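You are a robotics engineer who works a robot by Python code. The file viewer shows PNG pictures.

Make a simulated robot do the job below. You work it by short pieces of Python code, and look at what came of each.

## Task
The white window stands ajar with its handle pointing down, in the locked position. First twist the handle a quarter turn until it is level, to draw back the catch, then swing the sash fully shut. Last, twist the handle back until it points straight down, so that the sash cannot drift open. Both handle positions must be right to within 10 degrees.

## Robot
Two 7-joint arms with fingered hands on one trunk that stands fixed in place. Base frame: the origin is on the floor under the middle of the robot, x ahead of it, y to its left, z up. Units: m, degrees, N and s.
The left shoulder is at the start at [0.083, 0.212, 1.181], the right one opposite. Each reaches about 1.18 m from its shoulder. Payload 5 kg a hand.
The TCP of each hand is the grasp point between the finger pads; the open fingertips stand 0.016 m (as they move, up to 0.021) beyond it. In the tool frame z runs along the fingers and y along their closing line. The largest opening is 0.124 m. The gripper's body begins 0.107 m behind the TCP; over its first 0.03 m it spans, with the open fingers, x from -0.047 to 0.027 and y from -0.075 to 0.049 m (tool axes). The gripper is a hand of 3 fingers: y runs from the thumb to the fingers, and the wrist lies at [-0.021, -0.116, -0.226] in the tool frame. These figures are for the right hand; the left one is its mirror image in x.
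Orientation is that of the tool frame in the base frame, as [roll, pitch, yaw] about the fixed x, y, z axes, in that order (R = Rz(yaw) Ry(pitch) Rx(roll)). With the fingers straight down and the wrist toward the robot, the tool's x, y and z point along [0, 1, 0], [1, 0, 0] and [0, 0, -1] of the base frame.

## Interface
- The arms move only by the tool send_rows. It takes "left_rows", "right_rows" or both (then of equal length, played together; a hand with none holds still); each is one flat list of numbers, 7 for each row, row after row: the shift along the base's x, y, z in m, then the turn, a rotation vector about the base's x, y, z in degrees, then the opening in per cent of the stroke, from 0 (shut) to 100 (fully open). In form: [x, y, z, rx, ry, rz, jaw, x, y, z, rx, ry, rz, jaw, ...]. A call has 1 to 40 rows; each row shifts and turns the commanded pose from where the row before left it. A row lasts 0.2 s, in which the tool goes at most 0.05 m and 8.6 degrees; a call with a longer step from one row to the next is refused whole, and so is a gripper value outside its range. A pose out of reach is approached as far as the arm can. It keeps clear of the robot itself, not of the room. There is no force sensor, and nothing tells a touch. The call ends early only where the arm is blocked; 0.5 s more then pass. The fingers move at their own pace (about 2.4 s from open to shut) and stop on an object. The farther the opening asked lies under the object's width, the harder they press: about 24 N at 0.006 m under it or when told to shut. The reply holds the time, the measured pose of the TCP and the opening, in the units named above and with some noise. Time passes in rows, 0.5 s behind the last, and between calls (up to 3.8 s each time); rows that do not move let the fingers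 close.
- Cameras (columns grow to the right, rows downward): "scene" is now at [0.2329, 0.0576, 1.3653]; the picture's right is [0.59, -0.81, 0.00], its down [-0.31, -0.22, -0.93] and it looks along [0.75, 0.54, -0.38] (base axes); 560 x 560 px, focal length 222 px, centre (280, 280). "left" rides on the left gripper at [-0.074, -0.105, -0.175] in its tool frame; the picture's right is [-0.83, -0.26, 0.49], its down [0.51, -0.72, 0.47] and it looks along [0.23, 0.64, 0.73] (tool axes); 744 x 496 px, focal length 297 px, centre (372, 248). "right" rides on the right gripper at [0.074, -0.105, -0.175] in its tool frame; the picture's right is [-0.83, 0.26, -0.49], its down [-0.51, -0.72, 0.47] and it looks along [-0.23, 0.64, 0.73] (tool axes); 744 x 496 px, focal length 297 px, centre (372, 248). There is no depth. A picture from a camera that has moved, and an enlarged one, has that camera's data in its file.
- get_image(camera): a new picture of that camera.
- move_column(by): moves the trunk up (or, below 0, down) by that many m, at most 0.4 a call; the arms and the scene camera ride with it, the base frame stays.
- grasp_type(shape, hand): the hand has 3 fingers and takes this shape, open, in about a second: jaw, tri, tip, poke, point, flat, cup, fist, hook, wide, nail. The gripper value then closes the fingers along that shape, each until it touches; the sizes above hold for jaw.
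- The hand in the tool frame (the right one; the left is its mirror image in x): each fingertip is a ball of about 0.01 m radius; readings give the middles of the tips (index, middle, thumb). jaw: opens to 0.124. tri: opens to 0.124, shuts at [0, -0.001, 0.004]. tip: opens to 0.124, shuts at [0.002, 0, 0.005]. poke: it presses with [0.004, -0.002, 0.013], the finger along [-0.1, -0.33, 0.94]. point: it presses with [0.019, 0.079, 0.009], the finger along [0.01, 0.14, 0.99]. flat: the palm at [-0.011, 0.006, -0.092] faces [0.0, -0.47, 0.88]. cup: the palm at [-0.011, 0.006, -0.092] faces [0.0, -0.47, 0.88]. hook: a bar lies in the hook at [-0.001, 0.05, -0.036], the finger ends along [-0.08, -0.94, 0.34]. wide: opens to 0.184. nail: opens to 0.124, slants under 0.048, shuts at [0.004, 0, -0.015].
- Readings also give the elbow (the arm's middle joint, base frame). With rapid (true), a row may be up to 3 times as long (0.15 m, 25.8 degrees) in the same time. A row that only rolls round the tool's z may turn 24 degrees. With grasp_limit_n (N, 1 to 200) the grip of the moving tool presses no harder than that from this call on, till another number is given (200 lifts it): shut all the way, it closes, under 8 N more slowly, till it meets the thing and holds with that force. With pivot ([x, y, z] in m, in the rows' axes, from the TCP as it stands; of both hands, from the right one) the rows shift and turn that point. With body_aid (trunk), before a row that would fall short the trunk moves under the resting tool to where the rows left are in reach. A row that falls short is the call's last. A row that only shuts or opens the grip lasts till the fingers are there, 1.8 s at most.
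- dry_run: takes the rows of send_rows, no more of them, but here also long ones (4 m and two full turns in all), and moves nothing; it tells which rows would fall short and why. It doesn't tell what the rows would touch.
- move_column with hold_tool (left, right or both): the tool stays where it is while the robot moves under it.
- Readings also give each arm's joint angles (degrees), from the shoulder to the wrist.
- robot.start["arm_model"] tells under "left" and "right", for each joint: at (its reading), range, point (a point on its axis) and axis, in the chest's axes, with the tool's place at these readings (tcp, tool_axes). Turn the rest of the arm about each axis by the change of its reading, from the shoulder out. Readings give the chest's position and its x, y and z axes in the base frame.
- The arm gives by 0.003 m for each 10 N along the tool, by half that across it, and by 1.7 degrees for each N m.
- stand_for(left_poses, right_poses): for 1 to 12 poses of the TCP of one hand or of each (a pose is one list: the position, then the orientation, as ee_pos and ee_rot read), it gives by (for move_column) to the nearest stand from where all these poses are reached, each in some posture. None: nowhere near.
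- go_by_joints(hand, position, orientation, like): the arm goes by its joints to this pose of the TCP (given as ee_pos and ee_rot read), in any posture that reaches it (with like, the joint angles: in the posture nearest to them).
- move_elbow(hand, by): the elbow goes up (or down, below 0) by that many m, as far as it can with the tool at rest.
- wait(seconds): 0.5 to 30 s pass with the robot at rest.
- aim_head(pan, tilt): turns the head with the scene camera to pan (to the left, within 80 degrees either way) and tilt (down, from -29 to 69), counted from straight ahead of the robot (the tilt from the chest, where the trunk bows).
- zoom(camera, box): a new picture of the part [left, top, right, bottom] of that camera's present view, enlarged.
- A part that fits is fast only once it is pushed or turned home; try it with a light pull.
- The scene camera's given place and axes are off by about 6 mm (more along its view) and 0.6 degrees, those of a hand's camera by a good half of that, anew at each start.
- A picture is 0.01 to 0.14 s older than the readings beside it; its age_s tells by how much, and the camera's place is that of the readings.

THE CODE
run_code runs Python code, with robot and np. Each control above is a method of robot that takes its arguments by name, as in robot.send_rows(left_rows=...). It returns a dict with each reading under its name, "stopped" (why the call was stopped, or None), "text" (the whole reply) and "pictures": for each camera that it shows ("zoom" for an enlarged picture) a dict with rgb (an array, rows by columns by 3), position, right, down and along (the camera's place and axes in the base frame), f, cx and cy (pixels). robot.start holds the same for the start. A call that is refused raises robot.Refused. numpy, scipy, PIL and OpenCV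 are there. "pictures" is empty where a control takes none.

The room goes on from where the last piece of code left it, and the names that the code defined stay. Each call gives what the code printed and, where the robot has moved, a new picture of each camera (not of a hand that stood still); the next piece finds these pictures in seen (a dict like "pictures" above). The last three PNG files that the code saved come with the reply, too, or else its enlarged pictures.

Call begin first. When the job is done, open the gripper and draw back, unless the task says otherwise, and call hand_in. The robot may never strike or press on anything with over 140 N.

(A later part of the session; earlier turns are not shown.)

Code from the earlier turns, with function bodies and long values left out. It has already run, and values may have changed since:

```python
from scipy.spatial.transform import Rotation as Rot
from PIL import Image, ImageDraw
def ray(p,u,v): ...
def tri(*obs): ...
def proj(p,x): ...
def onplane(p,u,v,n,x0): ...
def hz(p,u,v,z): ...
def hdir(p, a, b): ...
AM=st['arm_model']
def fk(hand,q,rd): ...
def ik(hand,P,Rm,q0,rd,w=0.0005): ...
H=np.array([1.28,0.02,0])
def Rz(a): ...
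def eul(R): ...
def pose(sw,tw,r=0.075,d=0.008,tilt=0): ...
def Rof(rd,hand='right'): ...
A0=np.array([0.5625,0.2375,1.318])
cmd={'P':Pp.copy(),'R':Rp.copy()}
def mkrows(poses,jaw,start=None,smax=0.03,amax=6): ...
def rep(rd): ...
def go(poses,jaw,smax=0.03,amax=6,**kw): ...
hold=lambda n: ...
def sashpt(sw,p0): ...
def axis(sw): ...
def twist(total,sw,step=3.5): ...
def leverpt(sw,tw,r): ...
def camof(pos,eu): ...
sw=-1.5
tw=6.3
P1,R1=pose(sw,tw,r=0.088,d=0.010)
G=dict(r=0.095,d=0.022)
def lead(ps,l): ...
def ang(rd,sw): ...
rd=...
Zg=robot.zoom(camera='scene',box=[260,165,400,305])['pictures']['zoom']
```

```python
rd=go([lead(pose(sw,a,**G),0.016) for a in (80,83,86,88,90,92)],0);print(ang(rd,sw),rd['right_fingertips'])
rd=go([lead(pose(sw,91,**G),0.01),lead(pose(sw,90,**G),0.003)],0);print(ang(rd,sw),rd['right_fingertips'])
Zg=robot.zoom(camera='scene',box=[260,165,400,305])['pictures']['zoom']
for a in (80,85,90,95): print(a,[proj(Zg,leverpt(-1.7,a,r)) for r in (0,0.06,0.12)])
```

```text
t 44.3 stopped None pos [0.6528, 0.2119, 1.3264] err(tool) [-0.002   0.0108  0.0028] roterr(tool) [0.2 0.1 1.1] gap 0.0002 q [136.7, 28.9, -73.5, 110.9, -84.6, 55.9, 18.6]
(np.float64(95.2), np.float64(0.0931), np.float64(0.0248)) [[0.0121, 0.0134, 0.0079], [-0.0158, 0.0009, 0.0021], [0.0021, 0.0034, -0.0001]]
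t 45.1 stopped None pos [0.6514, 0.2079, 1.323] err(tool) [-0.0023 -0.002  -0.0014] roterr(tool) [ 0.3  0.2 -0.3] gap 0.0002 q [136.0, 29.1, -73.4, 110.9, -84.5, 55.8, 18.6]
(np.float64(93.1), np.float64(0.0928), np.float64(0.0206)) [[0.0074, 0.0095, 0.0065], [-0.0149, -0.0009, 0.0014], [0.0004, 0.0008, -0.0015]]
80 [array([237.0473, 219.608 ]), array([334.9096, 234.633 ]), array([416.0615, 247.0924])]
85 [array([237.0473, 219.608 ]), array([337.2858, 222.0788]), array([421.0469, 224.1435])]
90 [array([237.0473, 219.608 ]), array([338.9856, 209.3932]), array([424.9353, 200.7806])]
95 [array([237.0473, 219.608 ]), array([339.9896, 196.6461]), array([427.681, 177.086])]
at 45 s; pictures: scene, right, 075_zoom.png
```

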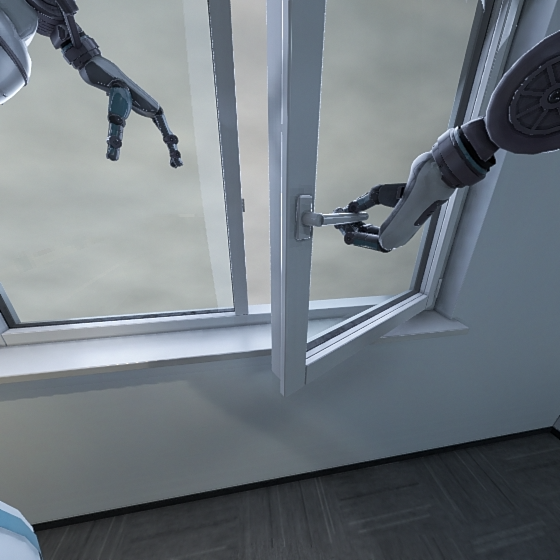

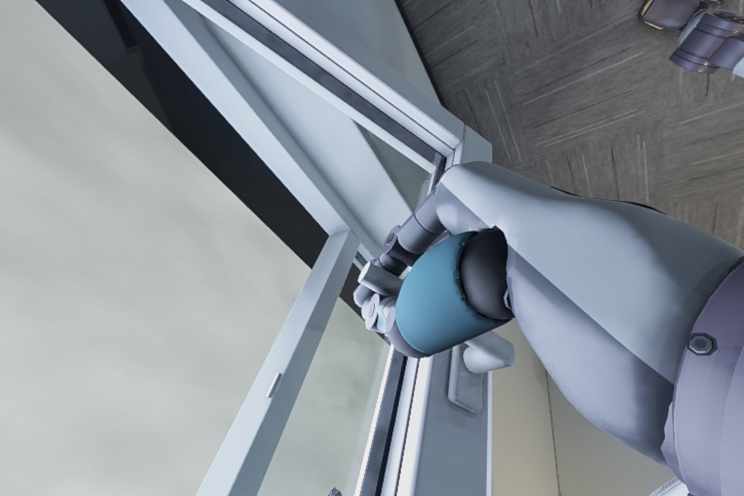

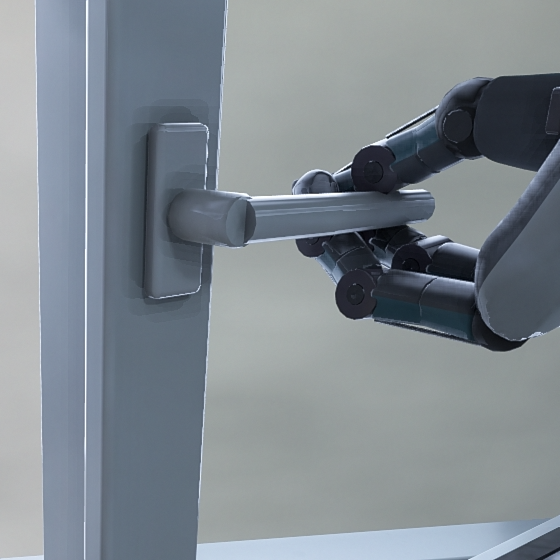

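```python
def sp(s,a=90,l=0.004,r=0.093,d=0.022): return lead(pose(s,a,r=r,d=d),l)
rd=go([sp(s) for s in np.r_[-1.3,-1,-0.5,np.arange(0.25,10.1,0.75)]],0);print(ang(rd,10),rd['right_fingertips'])
Zg=robot.zoom(camera='scene',box=[230,165,370,305])['pictures']['zoom']
for s in (7,8,9,10,11): print(s,[proj(Zg,leverpt(s,90,r)) for r in (0,0.12)])
```

```text
t 48.9 stopped None pos [0.7022, 0.3328, 1.3221] err(tool) [-0.0014 -0.0001  0.0018] roterr(tool) [-0.1 -0.   0. ] gap 0.0002 q [139.9, 12.6, -79.3, 98.1, -98.1, 56.0, 36.0]
(np.float64(92.6), np.float64(0.0917), np.float64(0.0238)) [[0.0101, 0.0102, 0.0053], [-0.0158, -0.0011, 0.0008], [0.0004, 0.0008, -0.0015]]
7 [array([193.4556, 200.998 ]), array([391.766 , 190.4192])]
8 [array([180.6107, 198.5591]), array([378.2706, 188.7721])]
9 [array([168.7593, 196.2111]), array([365.5158, 187.1671])]
10 [array([157.8445, 193.95  ]), array([353.4732, 185.6034])]
11 [array([147.8128, 191.7721]), array([342.1153, 184.08  ])]
at 49 s; pictures: scene, right, 078_zoom.png
```

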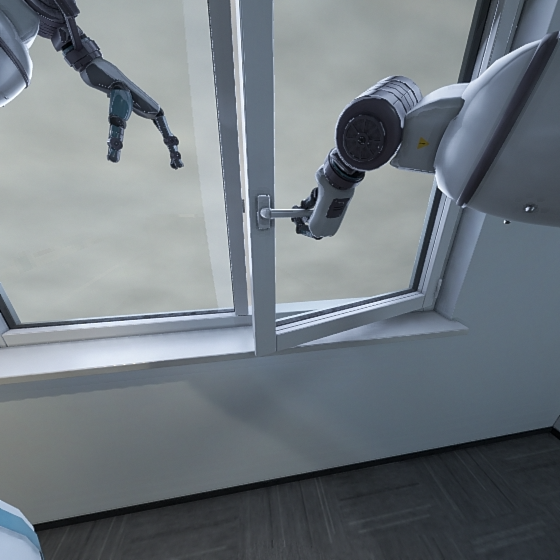

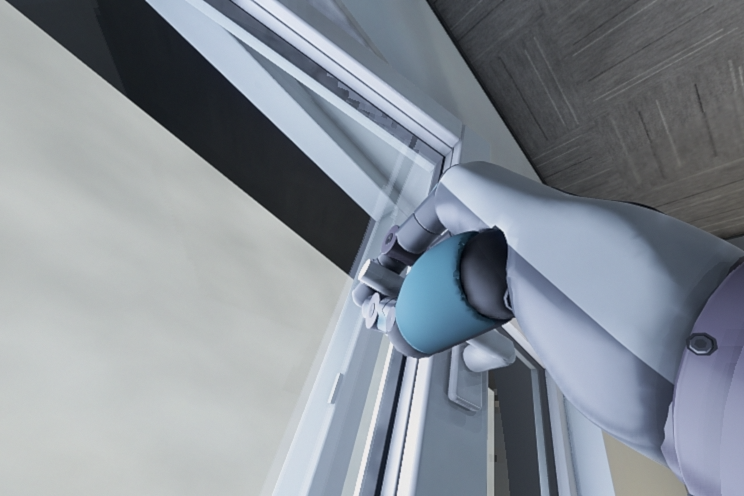

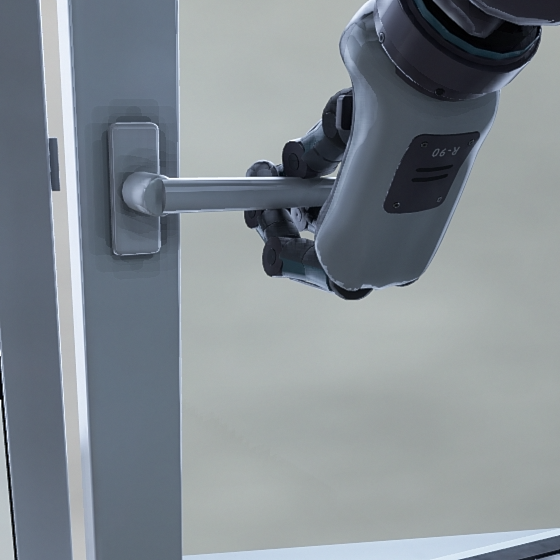

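```python
pl=[sp(s) for s in np.arange(10.75,21.3,0.75)]
dr=robot.dry_run(right_rows=mkrows(pl+[sp(s) for s in (23,25,27)],0))['text'];print(dr)
if 'every row' in dr:
    rd=go(pl,0);print(ang(rd,21.25),rd['right_fingertips'],rd['right_elbow'])
    Zg=robot.zoom(camera='scene',box=[200,150,340,290])['pictures']['zoom']
    Zl=robot.zoom(camera='left',box=[340,60,600,340])['pictures']['zoom']
    for s in (20,21.25,22): print(s,[proj(Zg,leverpt(s,90,r)) for r in (0,0.12)],proj(Zl,leverpt(s,90,0)))
```

```text
every row is in reach
right fingertips at the last pose, as now bent (base frame): [[0.83, 0.482, 1.312], [0.809, 0.498, 1.322], [0.818, 0.485, 1.321]]
t 52.4 stopped None pos [0.7746, 0.437, 1.323] err(tool) [ 0.0005 -0.001   0.0001] roterr(tool) [-0.   0.1 -0.1] gap 0.0002 q [145.8, -3.7, -87.1, 76.5, -100.1, 54.0, 43.3]
(np.float64(93.1), np.float64(0.0936), np.float64(0.0221)) [[0.0045, 0.012, 0.0057], [-0.0151, 0.0002, 0.0009], [-0.0014, 0.0018, -0.0004]] [0.5173, -0.1456, 1.3715]
20 [array([208.7407, 227.9116]), array([386.2154, 224.9363])] [442.992  177.3701]
21.25 [array([204.4389, 226.2004]), array([378.9781, 223.6181])] [417.1544 180.5307]
22 [array([202.2117, 225.2087]), array([374.9662, 222.8481])] [402.3265 182.1588]
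at 52 s; pictures: scene, right, 082_zoom.png, 083_zoom.png
```

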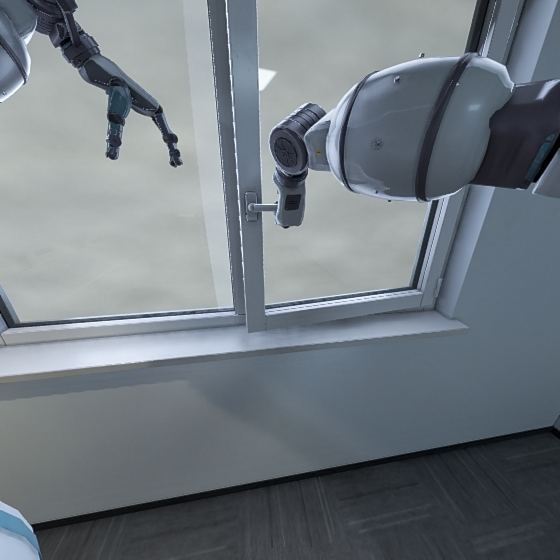

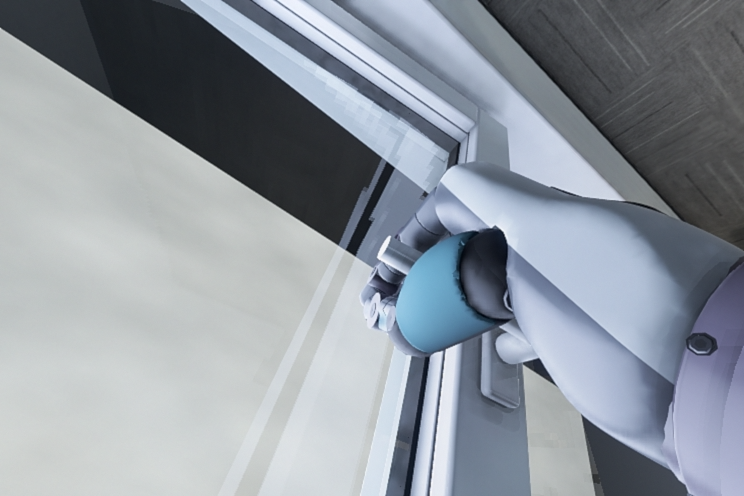

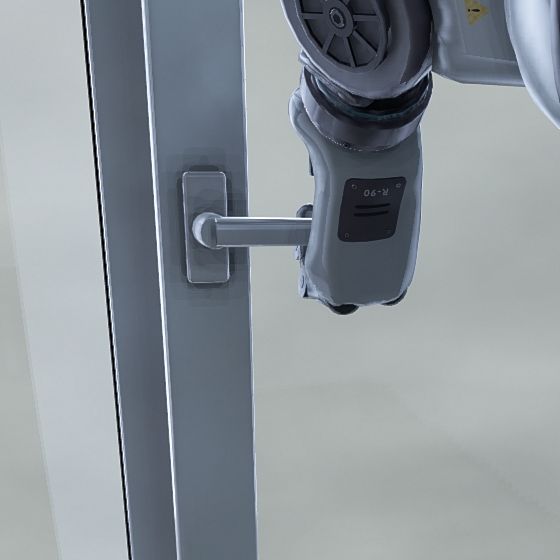

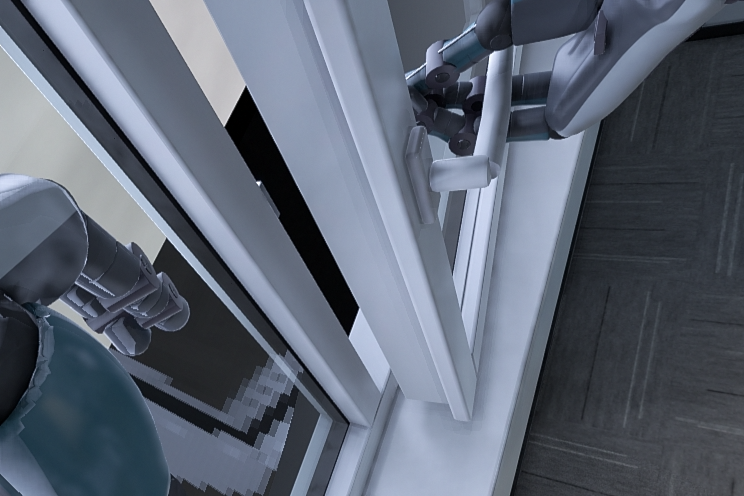

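```python
e=tri((Zg,208,231),(Zl,486,174));print('elbow',e)
v=e[0]-H;v0=A0-H
print('sw',np.degrees(np.arctan2(v0[1],v0[0])-np.arctan2(v[1],v[0])),np.hypot(*v[:2]),np.hypot(*v0[:2]))
print('in tool',Rof(rd).T@(e[0]-rd['right_ee_pos']))
Zc=robot.zoom(camera='scene',box=[210,280,310,380])['pictures']['zoom']
Zl2=robot.zoom(camera='left',box=[430,240,550,330])['pictures']['zoom']
Zf=robot.zoom(camera='right',box=[330,220,540,420])['pictures']['zoom']
```

```text
elbow (array([0.6613, 0.4518, 1.3188]), array([0.0013, 0.0013]))
sw 18.046700049766013 0.7545307302310614 0.7497416221605948
in tool [-0.0943  0.004  -0.0647]
at 52 s; pictures: 085_zoom.png, 086_zoom.png, 087_zoom.png
```

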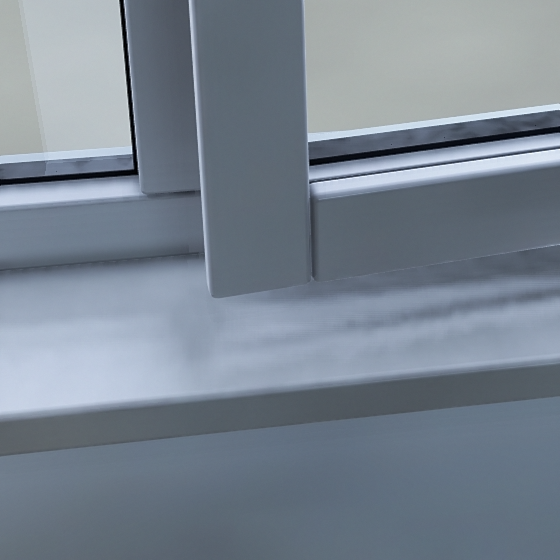

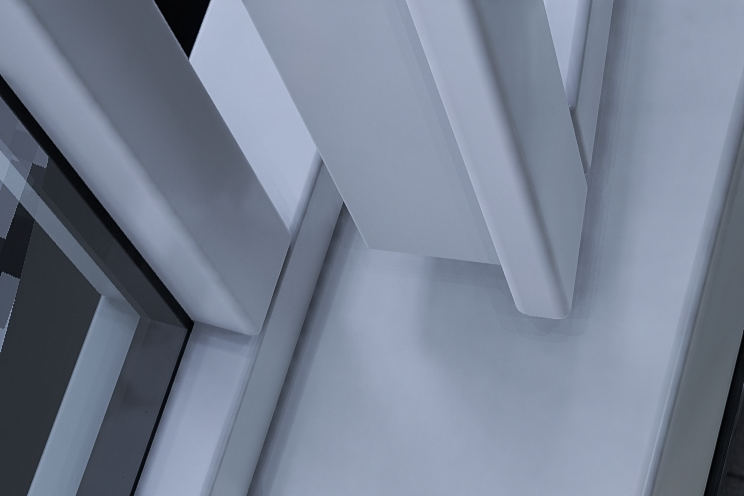

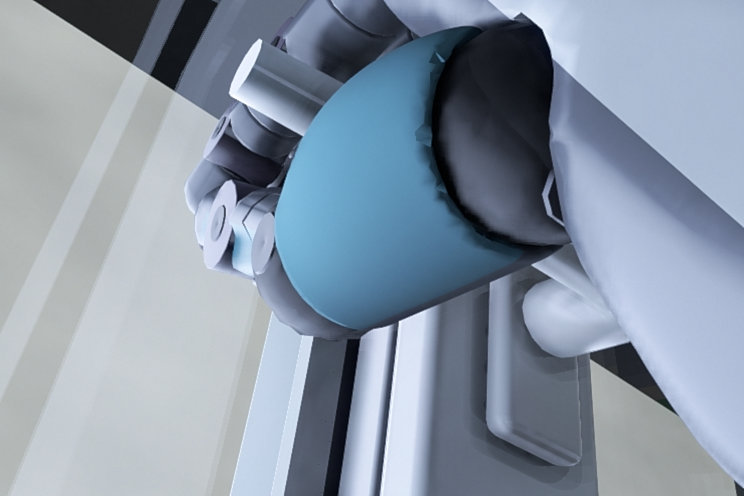

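```python
A0=np.array([0.5625,0.2375,1.318])
def lpose(s,gap,z=1.58,yaw=0,tt=0.003):
    A,zz=axis(s);t=np.cross(zz,[0,0,1.])
    Rm=Rz(yaw)@np.c_[[0,0,1.],t,zz]
    P=A+zz*(0.05-0.015-gap)+t*tt;P[2]=z
    return P,Rm
rgL=np.array(AM['left']['range']);qL=np.array(rd['left_joint angles'])
pr,Rr_,ptsR=fk('right',rd['right_joint angles'],rd)
print('right wrist',ptsR[5],'elbow',ptsR[3])
for q0 in (qL,[60,30,0,100,0,0,0],[60,30,0,100,90,40,-90],[60,30,0,100,-90,-40,90]):
    q,e=ik('left',*lpose(18,0.08),np.array(q0,float),rd);q2,e2=ik('left',*lpose(25,-0.02),q,rd)
    print(np.round(q),e,np.round(q2),e2,fk('left',q,rd)[2][[3,5]])
q,e=ik('left',*lpose(18,0.08),qL,rd)
for s in np.linspace(0,1,11):
    p,R,pts=fk('left',qL+(q-qL)*s,rd)
    print(round(s,1),p,'x+y',round(p[0]+p[1],3),'wrist',pts[5],'to right wrist',np.linalg.norm(p-ptsR[5]).round(3))
```

```text
right wrist [0.6081 0.2837 1.4371] elbow [ 0.516  -0.1449  1.3723]
[ 36. 126.  36. 117.  60. -59. -15.] 1.3048276615246328e-06 [ 27. 120.  33.  96.  65. -36. -36.] 1.3573032321721357e-06 [[0.087  0.5855 1.4763]
 [0.4081 0.3071 1.6014]]
[ 125.   47.  -25.  117.   31. -103.  -56.] 2.726113422129439e-06 [118.  51. -18.  96.  40. -79. -72.] 8.126881003534199e-07 [[0.4202 0.5494 1.2306]
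 [0.4081 0.3071 1.6013]]
[ 42. 132.  28. 117.  61. -53. -11.] 4.35978017587201e-06 [ 32. 125.  24.  96.  67. -31. -31.] 1.5069470435744184e-06 [[0.0566 0.5592 1.5053]
 [0.4081 0.3071 1.6014]]
[ 42. 132.  27. 117.  62. -52. -10.] 6.772095820468276e-06 [ 32. 126.  22.  96.  67. -30. -30.] 1.5354688634384712e-06 [[0.052  0.5543 1.5099]
 [0.4081 0.3071 1.6014]]
0.0 [0.5292 0.6527 1.4303] x+y 1.182 wrist [0.4133 0.674  1.6559] to right wrist 0.377
0.1 [0.5438 0.6443 1.4415] x+y 1.188 wrist [0.4179 0.635  1.6624] to right wrist 0.366
0.2 [0.5581 0.634  1.4548] x+y 1.192 wrist [0.4215 0.5959 1.6661] to right wrist 0.354
0.3 [0.572  0.621  1.4702] x+y 1.193 wrist [0.424  0.5568 1.667 ] to right wrist 0.341
0.4 [0.5854 0.6045 1.4871] x+y 1.19 wrist [0.4254 0.5181 1.6652] to right wrist 0.326
0.5 [0.598  0.5841 1.505 ] x+y 1.182 wrist [0.4257 0.48   1.6606] to right wrist 0.308
0.6 [0.6097 0.5591 1.5231] x+y 1.169 wrist [0.4247 0.4428 1.6535] to right wrist 0.289
0.7 [0.6201 0.5294 1.5406] x+y 1.149 wrist [0.4225 0.4066 1.6439] to right wrist 0.267
0.8 [0.6287 0.4947 1.5566] x+y 1.123 wrist [0.419  0.3718 1.6319] to right wrist 0.243
0.9 [0.6352 0.4553 1.57  ] x+y 1.091 wrist [0.4142 0.3386 1.6176] to right wrist 0.219
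1.0 [0.6392 0.4115 1.58  ] x+y 1.051 wrist [0.4081 0.3071 1.6014] to right wrist 0.194
at 52 s; pictures: none, as the robot has not moved
```

```python
cl={'P':np.array([0.528,0.6515,1.4313]),'R':Rot.from_euler('xyz',[180,0,90],degrees=True).as_matrix()}
def repl(rd):
    Rm=Rof(rd,'left');e=np.array(rd['left_ee_pos'])-cl['P']
    print('L t',rd['time'],'stopped',rd['stopped'],'pos',rd['left_ee_pos'],'err(tool)',cl['R'].T@e,'roterr',np.round(Rot.from_matrix(cl['R'].T@Rm).as_rotvec(degrees=True),1),'gap',rd['left_finger_gap'],'q',rd['left_joint angles'])
def gol(poses,jaw,smax=0.03,amax=6,**kw):
    rows=mkrows(poses,jaw,start=(cl['P'],cl['R']),smax=smax,amax=amax)
    rd=robot.send_rows(left_rows=rows,**kw)
    cl['P'],cl['R']=poses[-1][0].copy(),poses[-1][1].copy()
    repl(rd)
    if rd['stopped']: print(rd['text'])
    return rd
Pl,Rl=lpose(18,0.08)
pl=[(np.array([0.55,0.52,1.58]),Rl),(Pl,Rl)]
dr=robot.dry_run(left_rows=mkrows(pl,0,start=(cl['P'],cl['R']),smax=0.02,amax=6))['text'];print(dr)
if 'every row' in dr:
    rd=gol([(cl['P'],cl['R'])],0)
    rd=gol(pl,0,smax=0.02);rep(rd)
```

```text
every row is in reach
left fingertips at the last pose, as now bent (base frame): [[0.698, 0.371, 1.57], [0.698, 0.372, 1.595], [0.584, 0.458, 1.579]]
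L t 57.1 stopped None pos [0.5278, 0.6515, 1.4313] err(tool) [-0.     -0.0002 -0.    ] roterr [-0.  -0.1 -0.1] gap 0.0001 q [42.6, 111.2, 27.2, 81.6, 108.8, -92.4, 1.7]
L t 62.7 stopped None pos [0.6429, 0.4148, 1.5782] err(tool) [-0.0018  0.0009  0.0049] roterr [ 0.1 -0.  -0.3] gap 0.0001 q [37.0, 126.9, 34.7, 116.7, 59.6, -58.2, -13.9]
t 62.7 stopped None pos [0.7742, 0.4374, 1.3228] err(tool) [-0.0001 -0.0008  0.0001] roterr(tool) [-0.   0.1 -0.1] gap 0.0002 q [145.8, -3.7, -87.1, 76.5, -100.2, 54.0, 43.3]
at 63 s; pictures: scene, right, left
```

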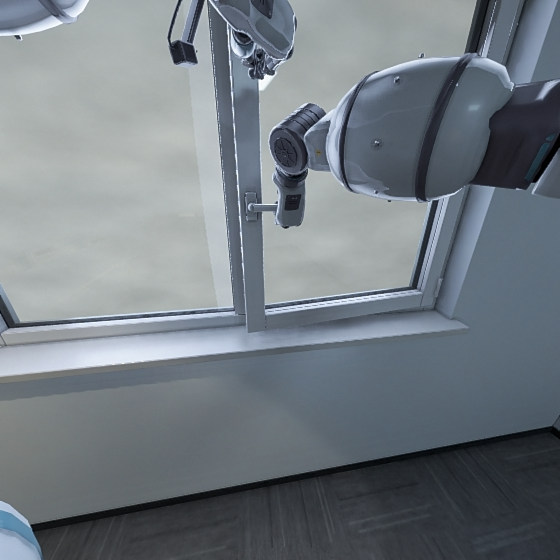

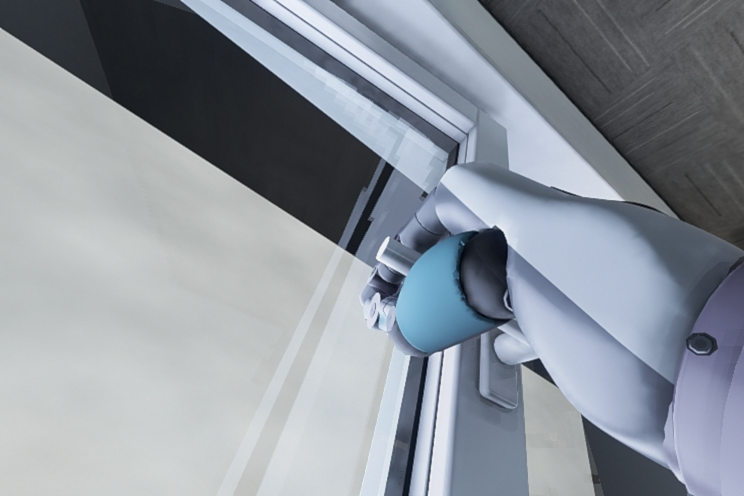

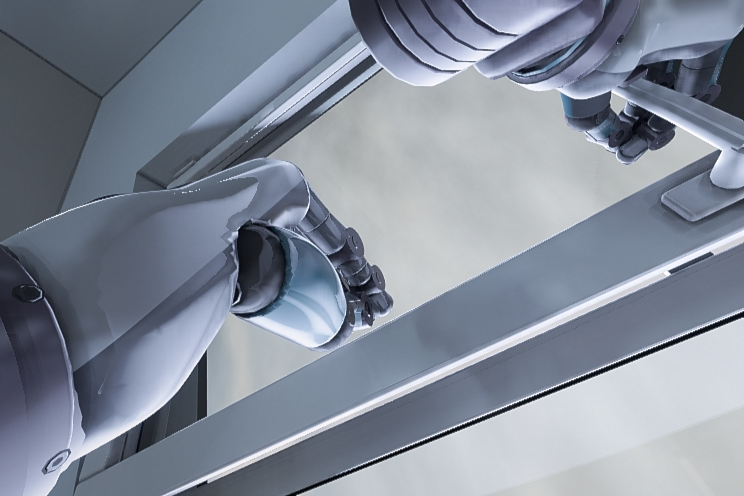

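```python
rd=gol([lpose(18,0.012)],0,smax=0.012)
rd=robot.wait(seconds=0.5);repl(rd)
pL=robot.get_image(camera='left')['pictures']['left']
im=Image.fromarray(pL['rgb']).resize((1488,992));d=ImageDraw.Draw(im)
for z in np.arange(1.35,1.75,0.02):
    for tt,c in ((0.003,'red'),(-0.028,'yellow'),(0.034,'yellow')):
        u,v=proj(pL,lpose(18,-0.015,z=z,tt=tt)[0])*2;d.ellipse([u-3,v-3,u+3,v+3],fill=c)
im.save('ov.png')
```

```text
L t 64.3 stopped None pos [0.6842, 0.4681, 1.5801] err(tool) [0.0001 0.     0.0043] roterr [ 0.1 -0.  -0.3] gap 0.0001 q [33.9, 124.3, 33.2, 110.8, 57.7, -53.0, -18.4]
L t 64.8 stopped None pos [0.6837, 0.4677, 1.5803] err(tool) [ 0.0003 -0.0001  0.0037] roterr [ 0.  -0.  -0.3] gap 0.0001 q [33.9, 124.2, 33.2, 110.9, 57.6, -53.0, -18.4]
at 65 s; pictures: scene, left, ov.png
```

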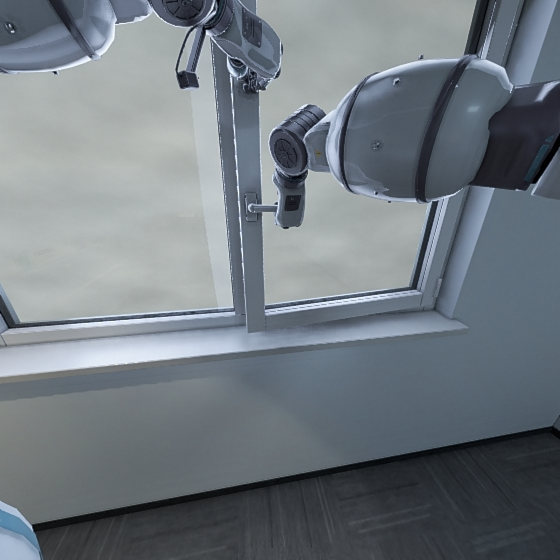

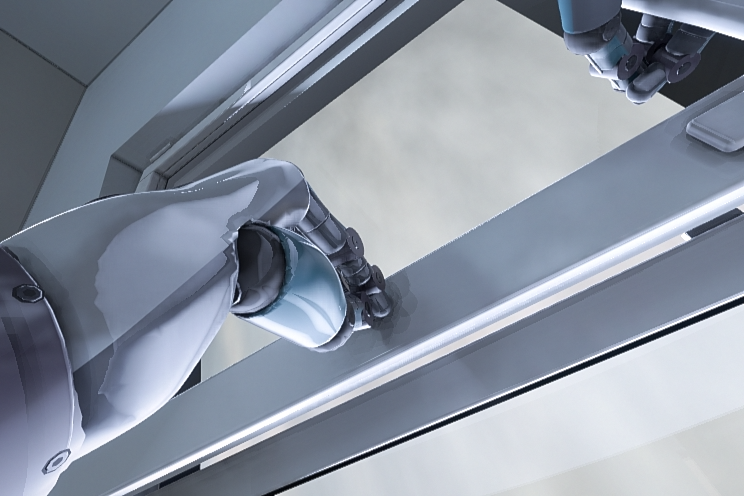

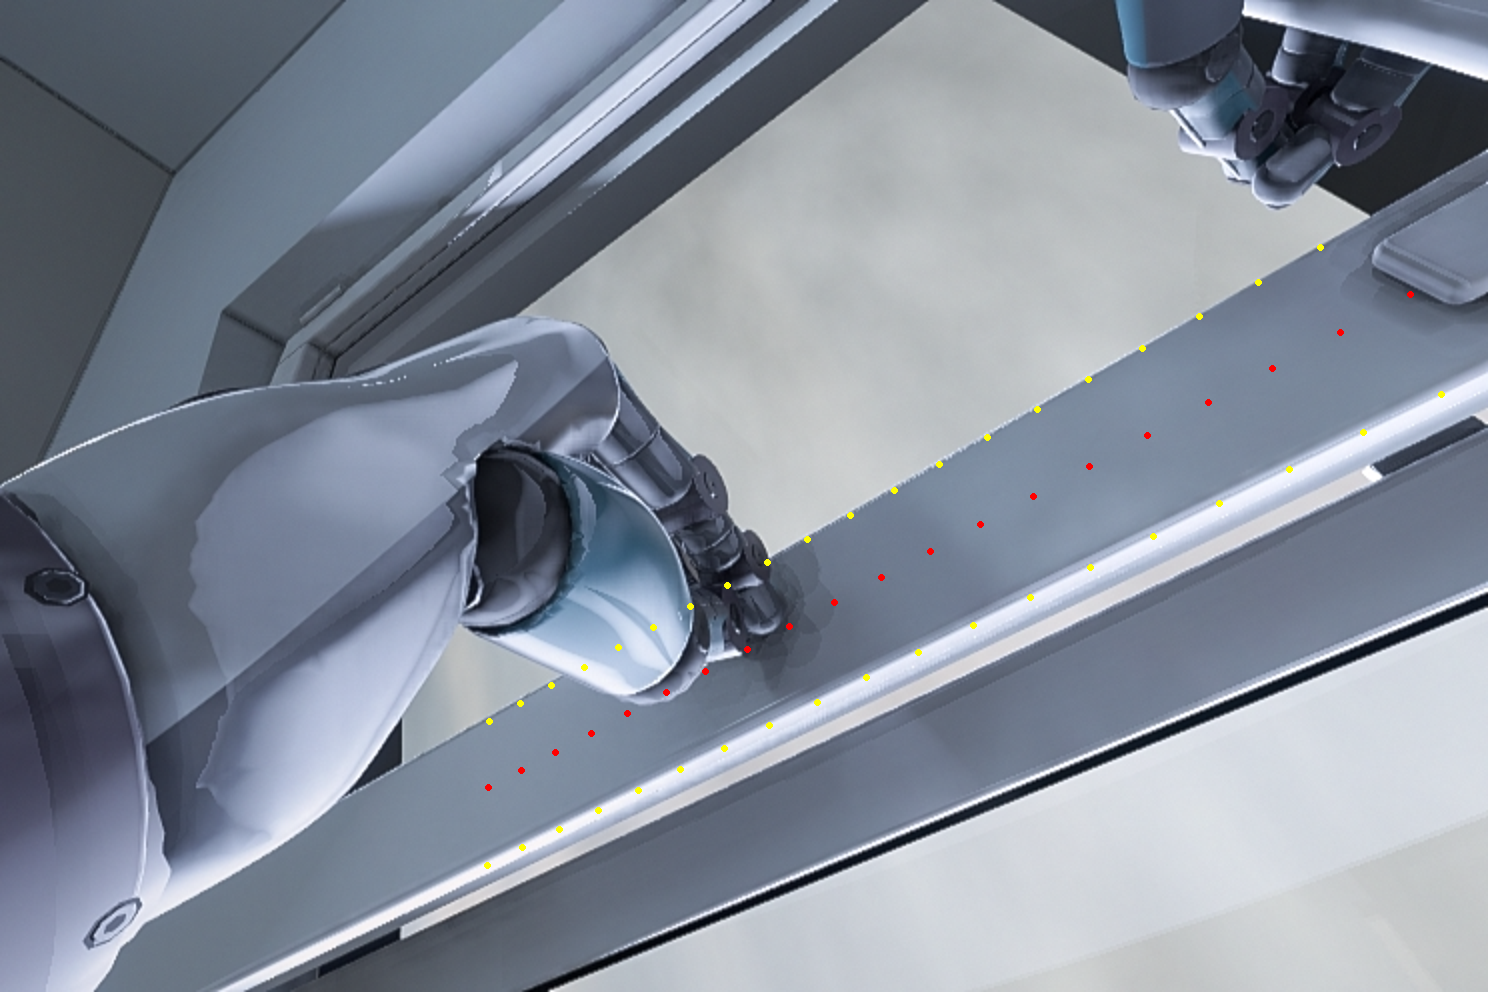

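```python
rd=gol([lpose(18,0.004)]+[lpose(s,0.004) for s in np.arange(18.25,20.1,0.25)],0,smax=0.004)
rd=go(hold(2),45)
rd=gol([lpose(s,0.004) for s in np.arange(20.25,23.1,0.25)],0,smax=0.004);print(rd['left_fingertips'])
Zg=robot.zoom(camera='scene',box=[200,150,340,290])['pictures']['zoom']
Zc=robot.zoom(camera='scene',box=[210,280,310,380])['pictures']['zoom']
```

```text
L t 67.2 stopped None pos [0.7024, 0.4913, 1.5794] err(tool) [-0.0006 -0.0001 -0.0002] roterr [ 0.1  0.1 -0.4] gap 0.0001 q [32.8, 122.6, 32.4, 107.8, 58.1, -48.4, -21.9]
t 69.3 stopped None pos [0.7742, 0.4363, 1.3217] err(tool) [ 0.0007  0.0003 -0.0007] roterr(tool) [ 0.   0.1 -0. ] gap 0.056 q [145.7, -3.7, -87.2, 76.5, -100.3, 53.9, 43.4]
L t 72.2 stopped None pos [0.729, 0.5232, 1.58] err(tool) [ 0.     -0.0008  0.0023] roterr [ 0.1  0.1 -0.3] gap 0.0001 q [31.1, 121.1, 31.5, 103.0, 60.9, -41.9, -27.7]
[[-0.0094, 0.0001, 0.0037], [0.0151, 0.0069, 0.0053], [0.0032, 0.0012, 0.0006]]
at 72 s; pictures: scene, right, left, 099_zoom.png, 100_zoom.png
```

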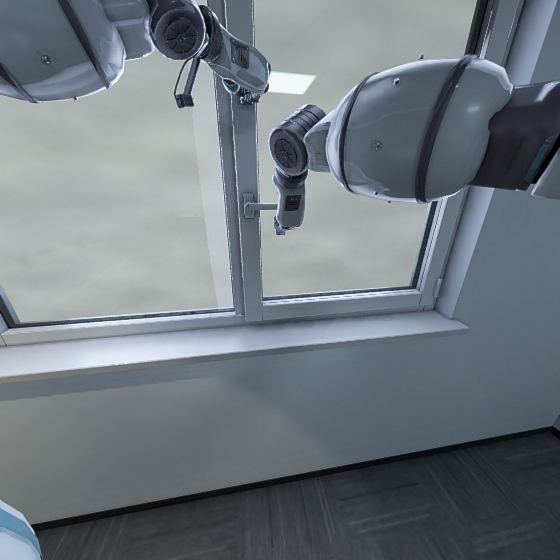

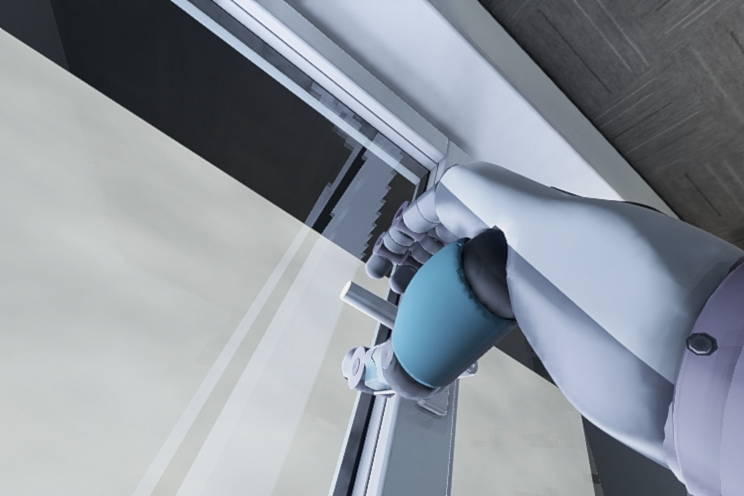

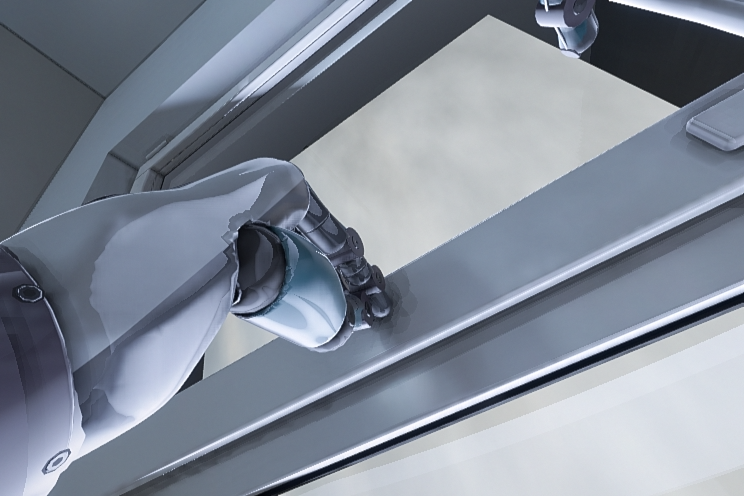

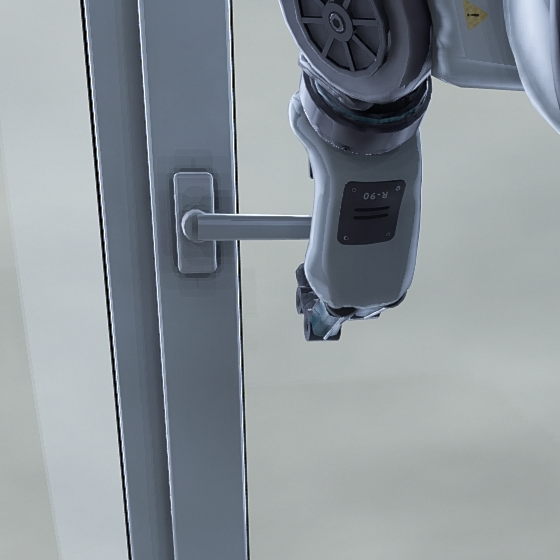

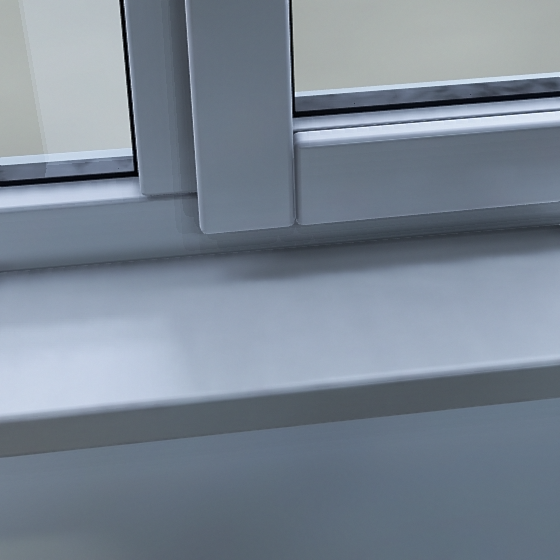

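```python
s=23.0
def lsw(rd):
    v=np.array(rd['left_ee_pos'])-H;v0=lpose(0,0.0)[0]-H
    return np.degrees(np.arctan2(v0[1],v0[0])-np.arctan2(v[1],v[0]))
while s<26.5:
    s+=0.3
    rd=gol([lpose(s-0.15,0.004),lpose(s,0.004)],0,smax=0.004)
    ez=(cl['R'].T@(np.array(rd['left_ee_pos'])-cl['P']))[2]
    print('   s',round(s,2),'measured',round(lsw(rd),2),rd['left_fingertips'])
    if ez<-0.007 or rd['stopped']: break
Zc=robot.zoom(camera='scene',box=[210,280,310,380])['pictures']['zoom']
```

```text
L t 73.0 stopped None pos [0.7324, 0.5254, 1.5787] err(tool) [-0.0013  0.0002  0.0023] roterr [-0.1 -0.  -0.2] gap 0.0001 q [30.9, 120.9, 31.4, 102.6, 61.3, -41.1, -28.4]
   s 23.3 measured 23.17 [[-0.0094, 0.0001, 0.0037], [0.0151, 0.0069, 0.0053], [0.0032, 0.0012, 0.0006]]
L t 73.7 stopped None pos [0.7344, 0.5283, 1.5782] err(tool) [-0.0018 -0.0003  0.0019] roterr [ 0.2 -0.  -0.2] gap 0.0001 q [30.8, 121.0, 31.4, 102.1, 61.6, -40.7, -28.8]
   s 23.6 measured 23.44 [[-0.0094, 0.0001, 0.0037], [0.0151, 0.0069, 0.0053], [0.0032, 0.0012, 0.0006]]
L t 74.4 stopped None pos [0.7378, 0.5317, 1.5788] err(tool) [-0.0012 -0.0002  0.0028] roterr [ 0.1 -0.1 -0.3] gap 0.0001 q [30.6, 120.8, 31.3, 101.6, 62.1, -39.9, -29.6]
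   s 23.9 measured 23.81 [[-0.0094, 0.0001, 0.0037], [0.0151, 0.0069, 0.0053], [0.0032, 0.0012, 0.0006]]
L t 75.2 stopped None pos [0.7383, 0.5316, 1.5793] err(tool) [-0.0007  0.0003 -0.0008] roterr [-0.2  0.1 -0.1] gap 0.0001 q [30.5, 120.6, 31.2, 101.3, 62.7, -39.1, -30.5]
   s 24.2 measured 23.83 [[-0.0094, 0.0001, 0.0037], [0.0144, 0.006, 0.0057], [0.0032, 0.0012, 0.0006]]
L t 75.9 stopped None pos [0.7391, 0.5315, 1.5793] err(tool) [-0.0007  0.0011 -0.0042] roterr [-0.   0.2 -0.2] gap 0.0001 q [30.4, 120.6, 31.1, 101.1, 62.7, -38.8, -30.6]
   s 24.5 measured 23.86 [[-0.0094, 0.0001, 0.0037], [0.0151, 0.0054, 0.0037], [0.0032, 0.0012, 0.0006]]
L t 76.7 stopped None pos [0.7393, 0.5317, 1.5796] err(tool) [-0.0004  0.0012 -0.0079] roterr [-0.2  0.2 -0. ] gap 0.0001 q [30.5, 120.5, 31.0, 100.9, 63.5, -38.3, -31.6]
   s 24.8 measured 23.89 [[-0.0094, 0.0001, 0.0037], [0.0151, 0.0054, 0.0037], [0.0032, 0.0012, 0.0006]]
at 77 s; pictures: scene, right, left, 108_zoom.png
```

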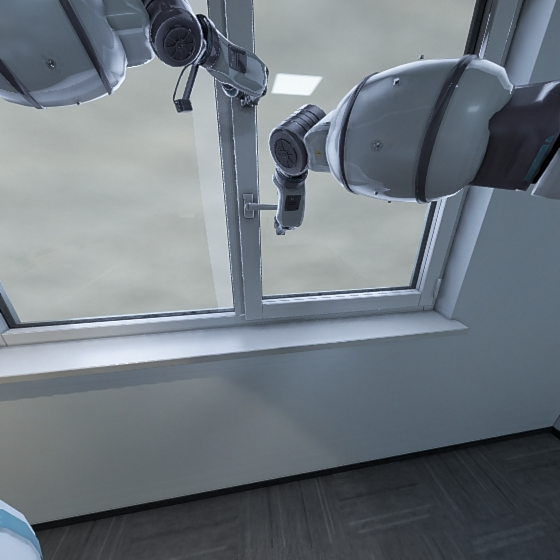

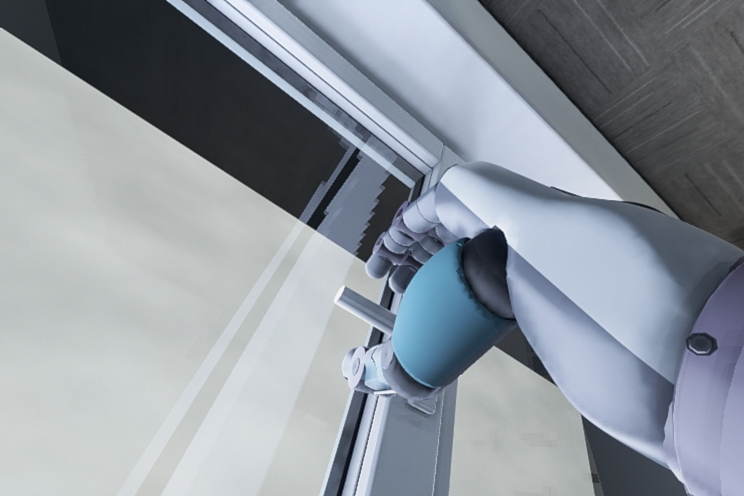

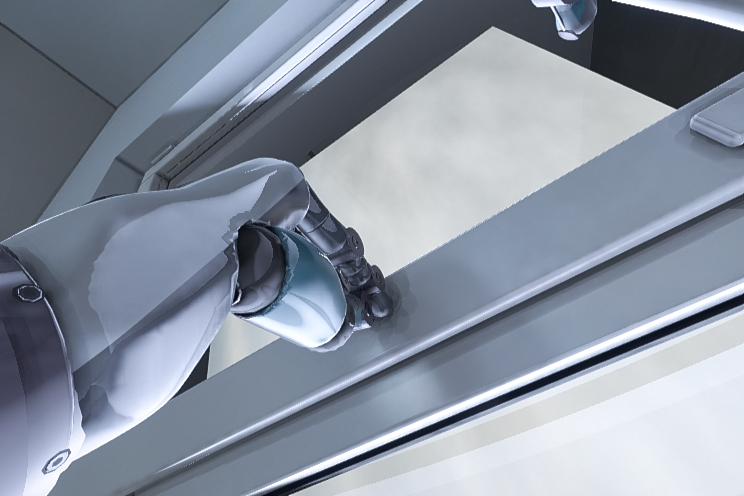

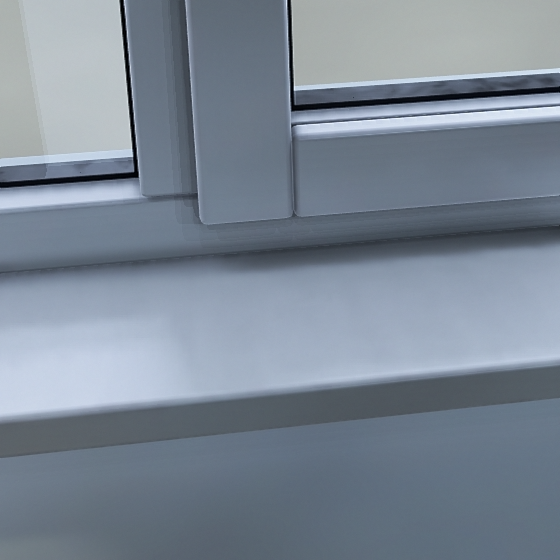

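```python
Zh=robot.zoom(camera='scene',box=[230,255,450,355])['pictures']['zoom']
Zf=robot.zoom(camera='right',box=[300,240,510,440])['pictures']['zoom']
Zg=robot.zoom(camera='scene',box=[220,160,320,260])['pictures']['zoom']
print(Zh['rgb'].shape)
for s_ in (23.5,23.85,24.2): print(s_,proj(Zg,leverpt(s_,90,0)),proj(Zf,leverpt(s_,90,0.12)))
```

```text
(560, 560, 3)
23.5 [165.7845 262.6216] [227.8134 121.0156]
23.85 [164.7721 262.001 ] [222.5903 126.0519]
24.2 [163.8287 261.3875] [217.4343 130.9214]
at 77 s; pictures: 110_zoom.png, 111_zoom.png, 112_zoom.png
```

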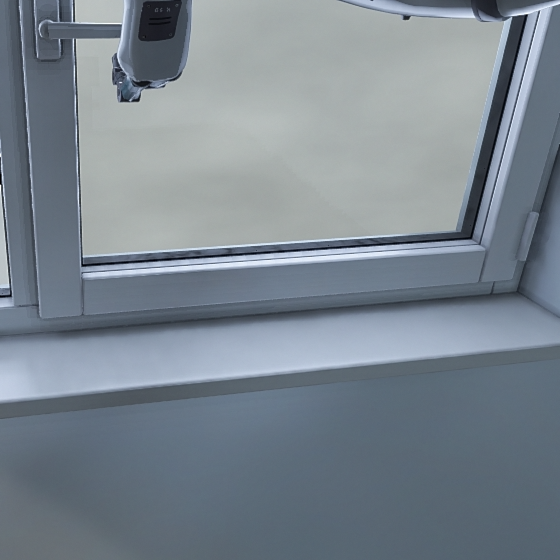

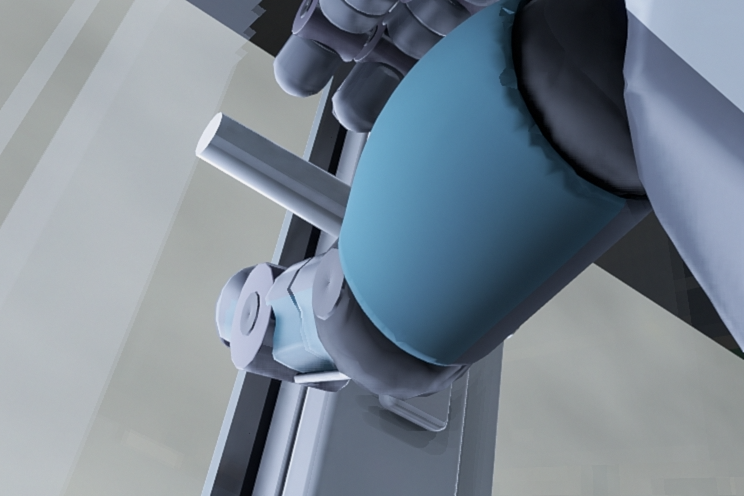

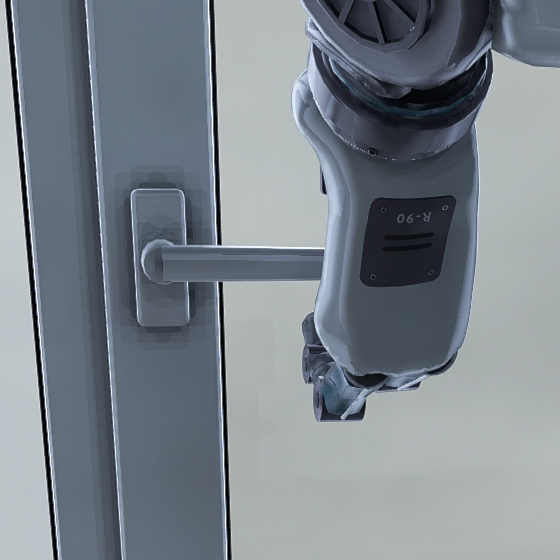

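```python
print('sash rail',hdir(Zh,(83,315),(479,282)),hdir(Zh,(82,266),(471,238)),'frame/sill',hdir(Zh,(0,335),(518,291)),'sill front',hdir(Zh,(0,403),(560,344)))
sw=24.1
A,z=axis(sw);t_=np.cross(z,[0,0,1.])
print('axis seen, t offset',(onplane(Zg,158,262,z,A)-A)@t_,(onplane(Zg,158,262,z,A)-A)[2])
print('tip in tool',Rof(rd).T@(onplane(Zf,209,135,[0,0,1],A)-rd['right_ee_pos']),'model',Rof(rd).T@(leverpt(sw,90,0.12)-rd['right_ee_pos']))
G=dict(r=0.092,d=0.020)
pl=[pose(sw,90,**G)]+[lead(pose(sw,a,**G),-0.016) for a in np.arange(90,-6.1,-4)]
print(robot.dry_run(right_rows=mkrows(pl,45,smax=0.04))['text'])
rd=go([pose(sw,90,**G)],45,smax=0.008)
rd=go(hold(2),0);print(rd['right_fingertips']);repl(rd)
Zf=robot.zoom(camera='right',box=[300,220,540,420])['pictures']['zoom']
```

```text
sash rail -45.19009833291897 -45.05500839614288 frame/sill -45.36153076311106 sill front -45.02321638597315
axis seen, t offset -0.003047397402909627 -0.00015170899668848215
tip in tool [0.0265 0.005  0.0162] model [0.0258 0.005  0.0106]
every row is in reach
right fingertips at the last pose, as now bent (base frame): [[0.686, 0.574, 1.224], [0.688, 0.571, 1.247], [0.74, 0.518, 1.224]]
t 78.1 stopped None pos [0.7905, 0.4598, 1.3189] err(tool) [-0.0011 -0.0009 -0.003 ] roterr(tool) [0.  0.3 0. ] gap 0.056 q [145.5, -8.3, -87.8, 69.9, -101.0, 54.6, 44.0]
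t 81.2 stopped None pos [0.792, 0.4625, 1.3199] err(tool) [-0.0019 -0.0019 -0.    ] roterr(tool) [ 0.1  0.1 -0. ] gap 0.0002 q [145.4, -8.5, -87.8, 69.5, -101.0, 54.3, 43.7]
[[0.0072, 0.0092, 0.0042], [-0.0145, 0.0048, 0.003], [0.0007, -0.0081, 0.002]]
L t 81.2 stopped None pos [0.7394, 0.5318, 1.5798] err(tool) [-0.0002  0.0012 -0.0077] roterr [-0.2  0.2 -0. ] gap 0.0001 q [30.5, 120.5, 31.0, 100.9, 63.5, -38.3, -31.6]
at 81 s; pictures: scene, right, 116_zoom.png
```

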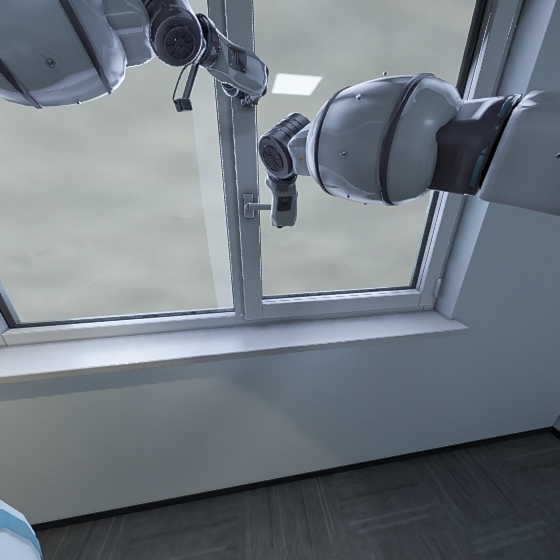

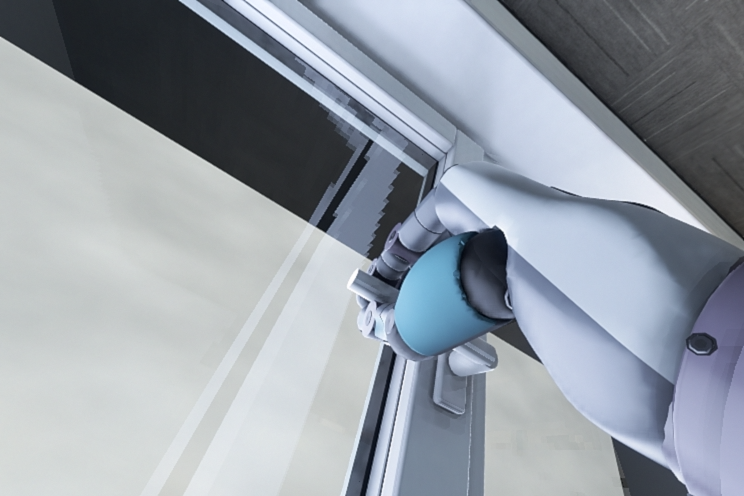

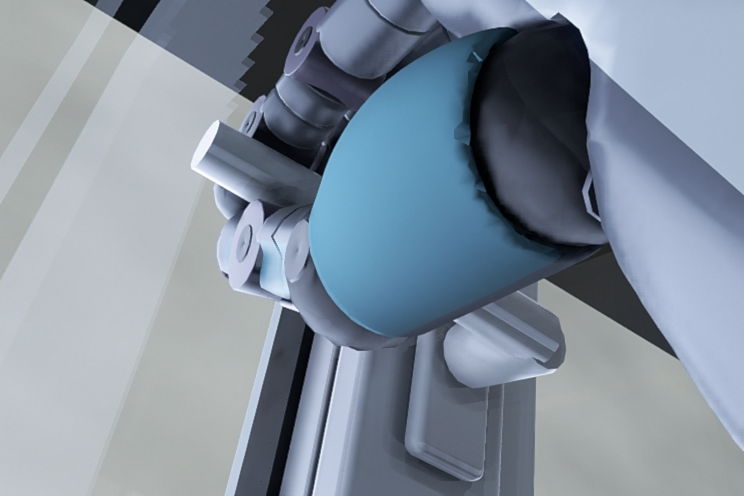

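```python
rd=go([lead(pose(sw,90,**G),-l) for l in (0.004,0.008,0.012)],0)
for a0,a1 in ((87,75),(72,60),(57,45),(42,30)):
    rd=go([lead(pose(sw,a,**G),-0.015) for a in np.arange(a0,a1-0.1,-3)],0);print('   ',ang(rd,sw),rd['right_fingertips'],'left',rd['left_ee_pos'])
    if np.linalg.norm(np.array(rd['right_ee_pos'])-cmd['P'])>0.02 or rd['stopped']: break
Zg=robot.zoom(camera='scene',box=[215,170,315,270])['pictures']['zoom']
for a in (25,30,35,40): print(a,[proj(Zg,leverpt(sw,a,r)) for r in (0,0.06,0.12)])
```

```text
t 82.1 stopped None pos [0.792, 0.4625, 1.3164] err(tool) [-0.0019 -0.0104 -0.    ] roterr(tool) [ 0.4 -0.   0. ] gap 0.0001 q [145.1, -8.4, -88.0, 69.7, -101.5, 53.9, 44.0]
t 83.5 stopped None pos [0.7907, 0.4623, 1.2948] err(tool) [ 0.0002 -0.0157 -0.0011] roterr(tool) [ 0.4  0.2 -0. ] gap 0.0003 q [140.0, -6.5, -84.3, 71.0, -98.9, 49.8, 49.7]
    (np.float64(75.4), np.float64(0.0922), np.float64(0.0189)) [[0.0063, 0.0012, 0.0018], [-0.015, 0.0017, 0.0018], [-0.0023, -0.0153, 0.0043]] left [0.7395, 0.5313, 1.5809]
t 84.9 stopped None pos [0.7838, 0.4693, 1.2737] err(tool) [-0.001  -0.0164 -0.0009] roterr(tool) [ 0.3  0.1 -0.4] gap 0.0004 q [136.7, -4.8, -84.3, 72.6, -93.8, 42.1, 55.5]
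    (np.float64(60.9), np.float64(0.091), np.float64(0.0191)) [[0.0074, 0.0018, 0.0026], [-0.0136, 0.0023, 0.0018], [-0.0016, -0.0164, 0.0036]] left [0.7382, 0.5317, 1.5838]
t 86.2 stopped None pos [0.7744, 0.4772, 1.2546] err(tool) [ 0.0004 -0.0177 -0.0019] roterr(tool) [ 0.1 -0.   0. ] gap 0.0004 q [134.2, -3.6, -84.3, 74.0, -88.3, 33.8, 61.3]
    (np.float64(46.7), np.float64(0.0924), np.float64(0.0181)) [[0.0074, 0.0018, 0.0026], [-0.0145, 0.0019, 0.0015], [-0.0016, -0.0164, 0.0036]] left [0.7402, 0.5308, 1.5822]
t 87.7 stopped None pos [0.7611, 0.493, 1.2403] err(tool) [-0.0014 -0.0165 -0.    ] roterr(tool) [0.2 0.  0.1] gap 0.0007 q [132.2, -3.0, -86.2, 75.7, -83.2, 23.3, 68.1]
    (np.float64(31.0), np.float64(0.0906), np.float64(0.02)) [[0.007, 0.0018, 0.0013], [-0.0139, 0.0012, 0.0007], [-0.0016, -0.0164, 0.0036]] left [0.7415, 0.5285, 1.5834]
25 [array([184.7158, 201.6837]), array([239.6806, 310.6908]), array([290.683 , 411.8394])]
30 [array([184.7158, 201.6837]), array([248.4122, 305.724 ]), array([307.5523, 402.3224])]
35 [array([184.7158, 201.6837]), array([256.6846, 299.9899]), array([323.5823, 391.3692])]
40 [array([184.7158, 201.6837]), array([264.441 , 293.5258]), array([338.6738, 379.0408])]
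at 88 s; pictures: scene, right, 123_zoom.png
```

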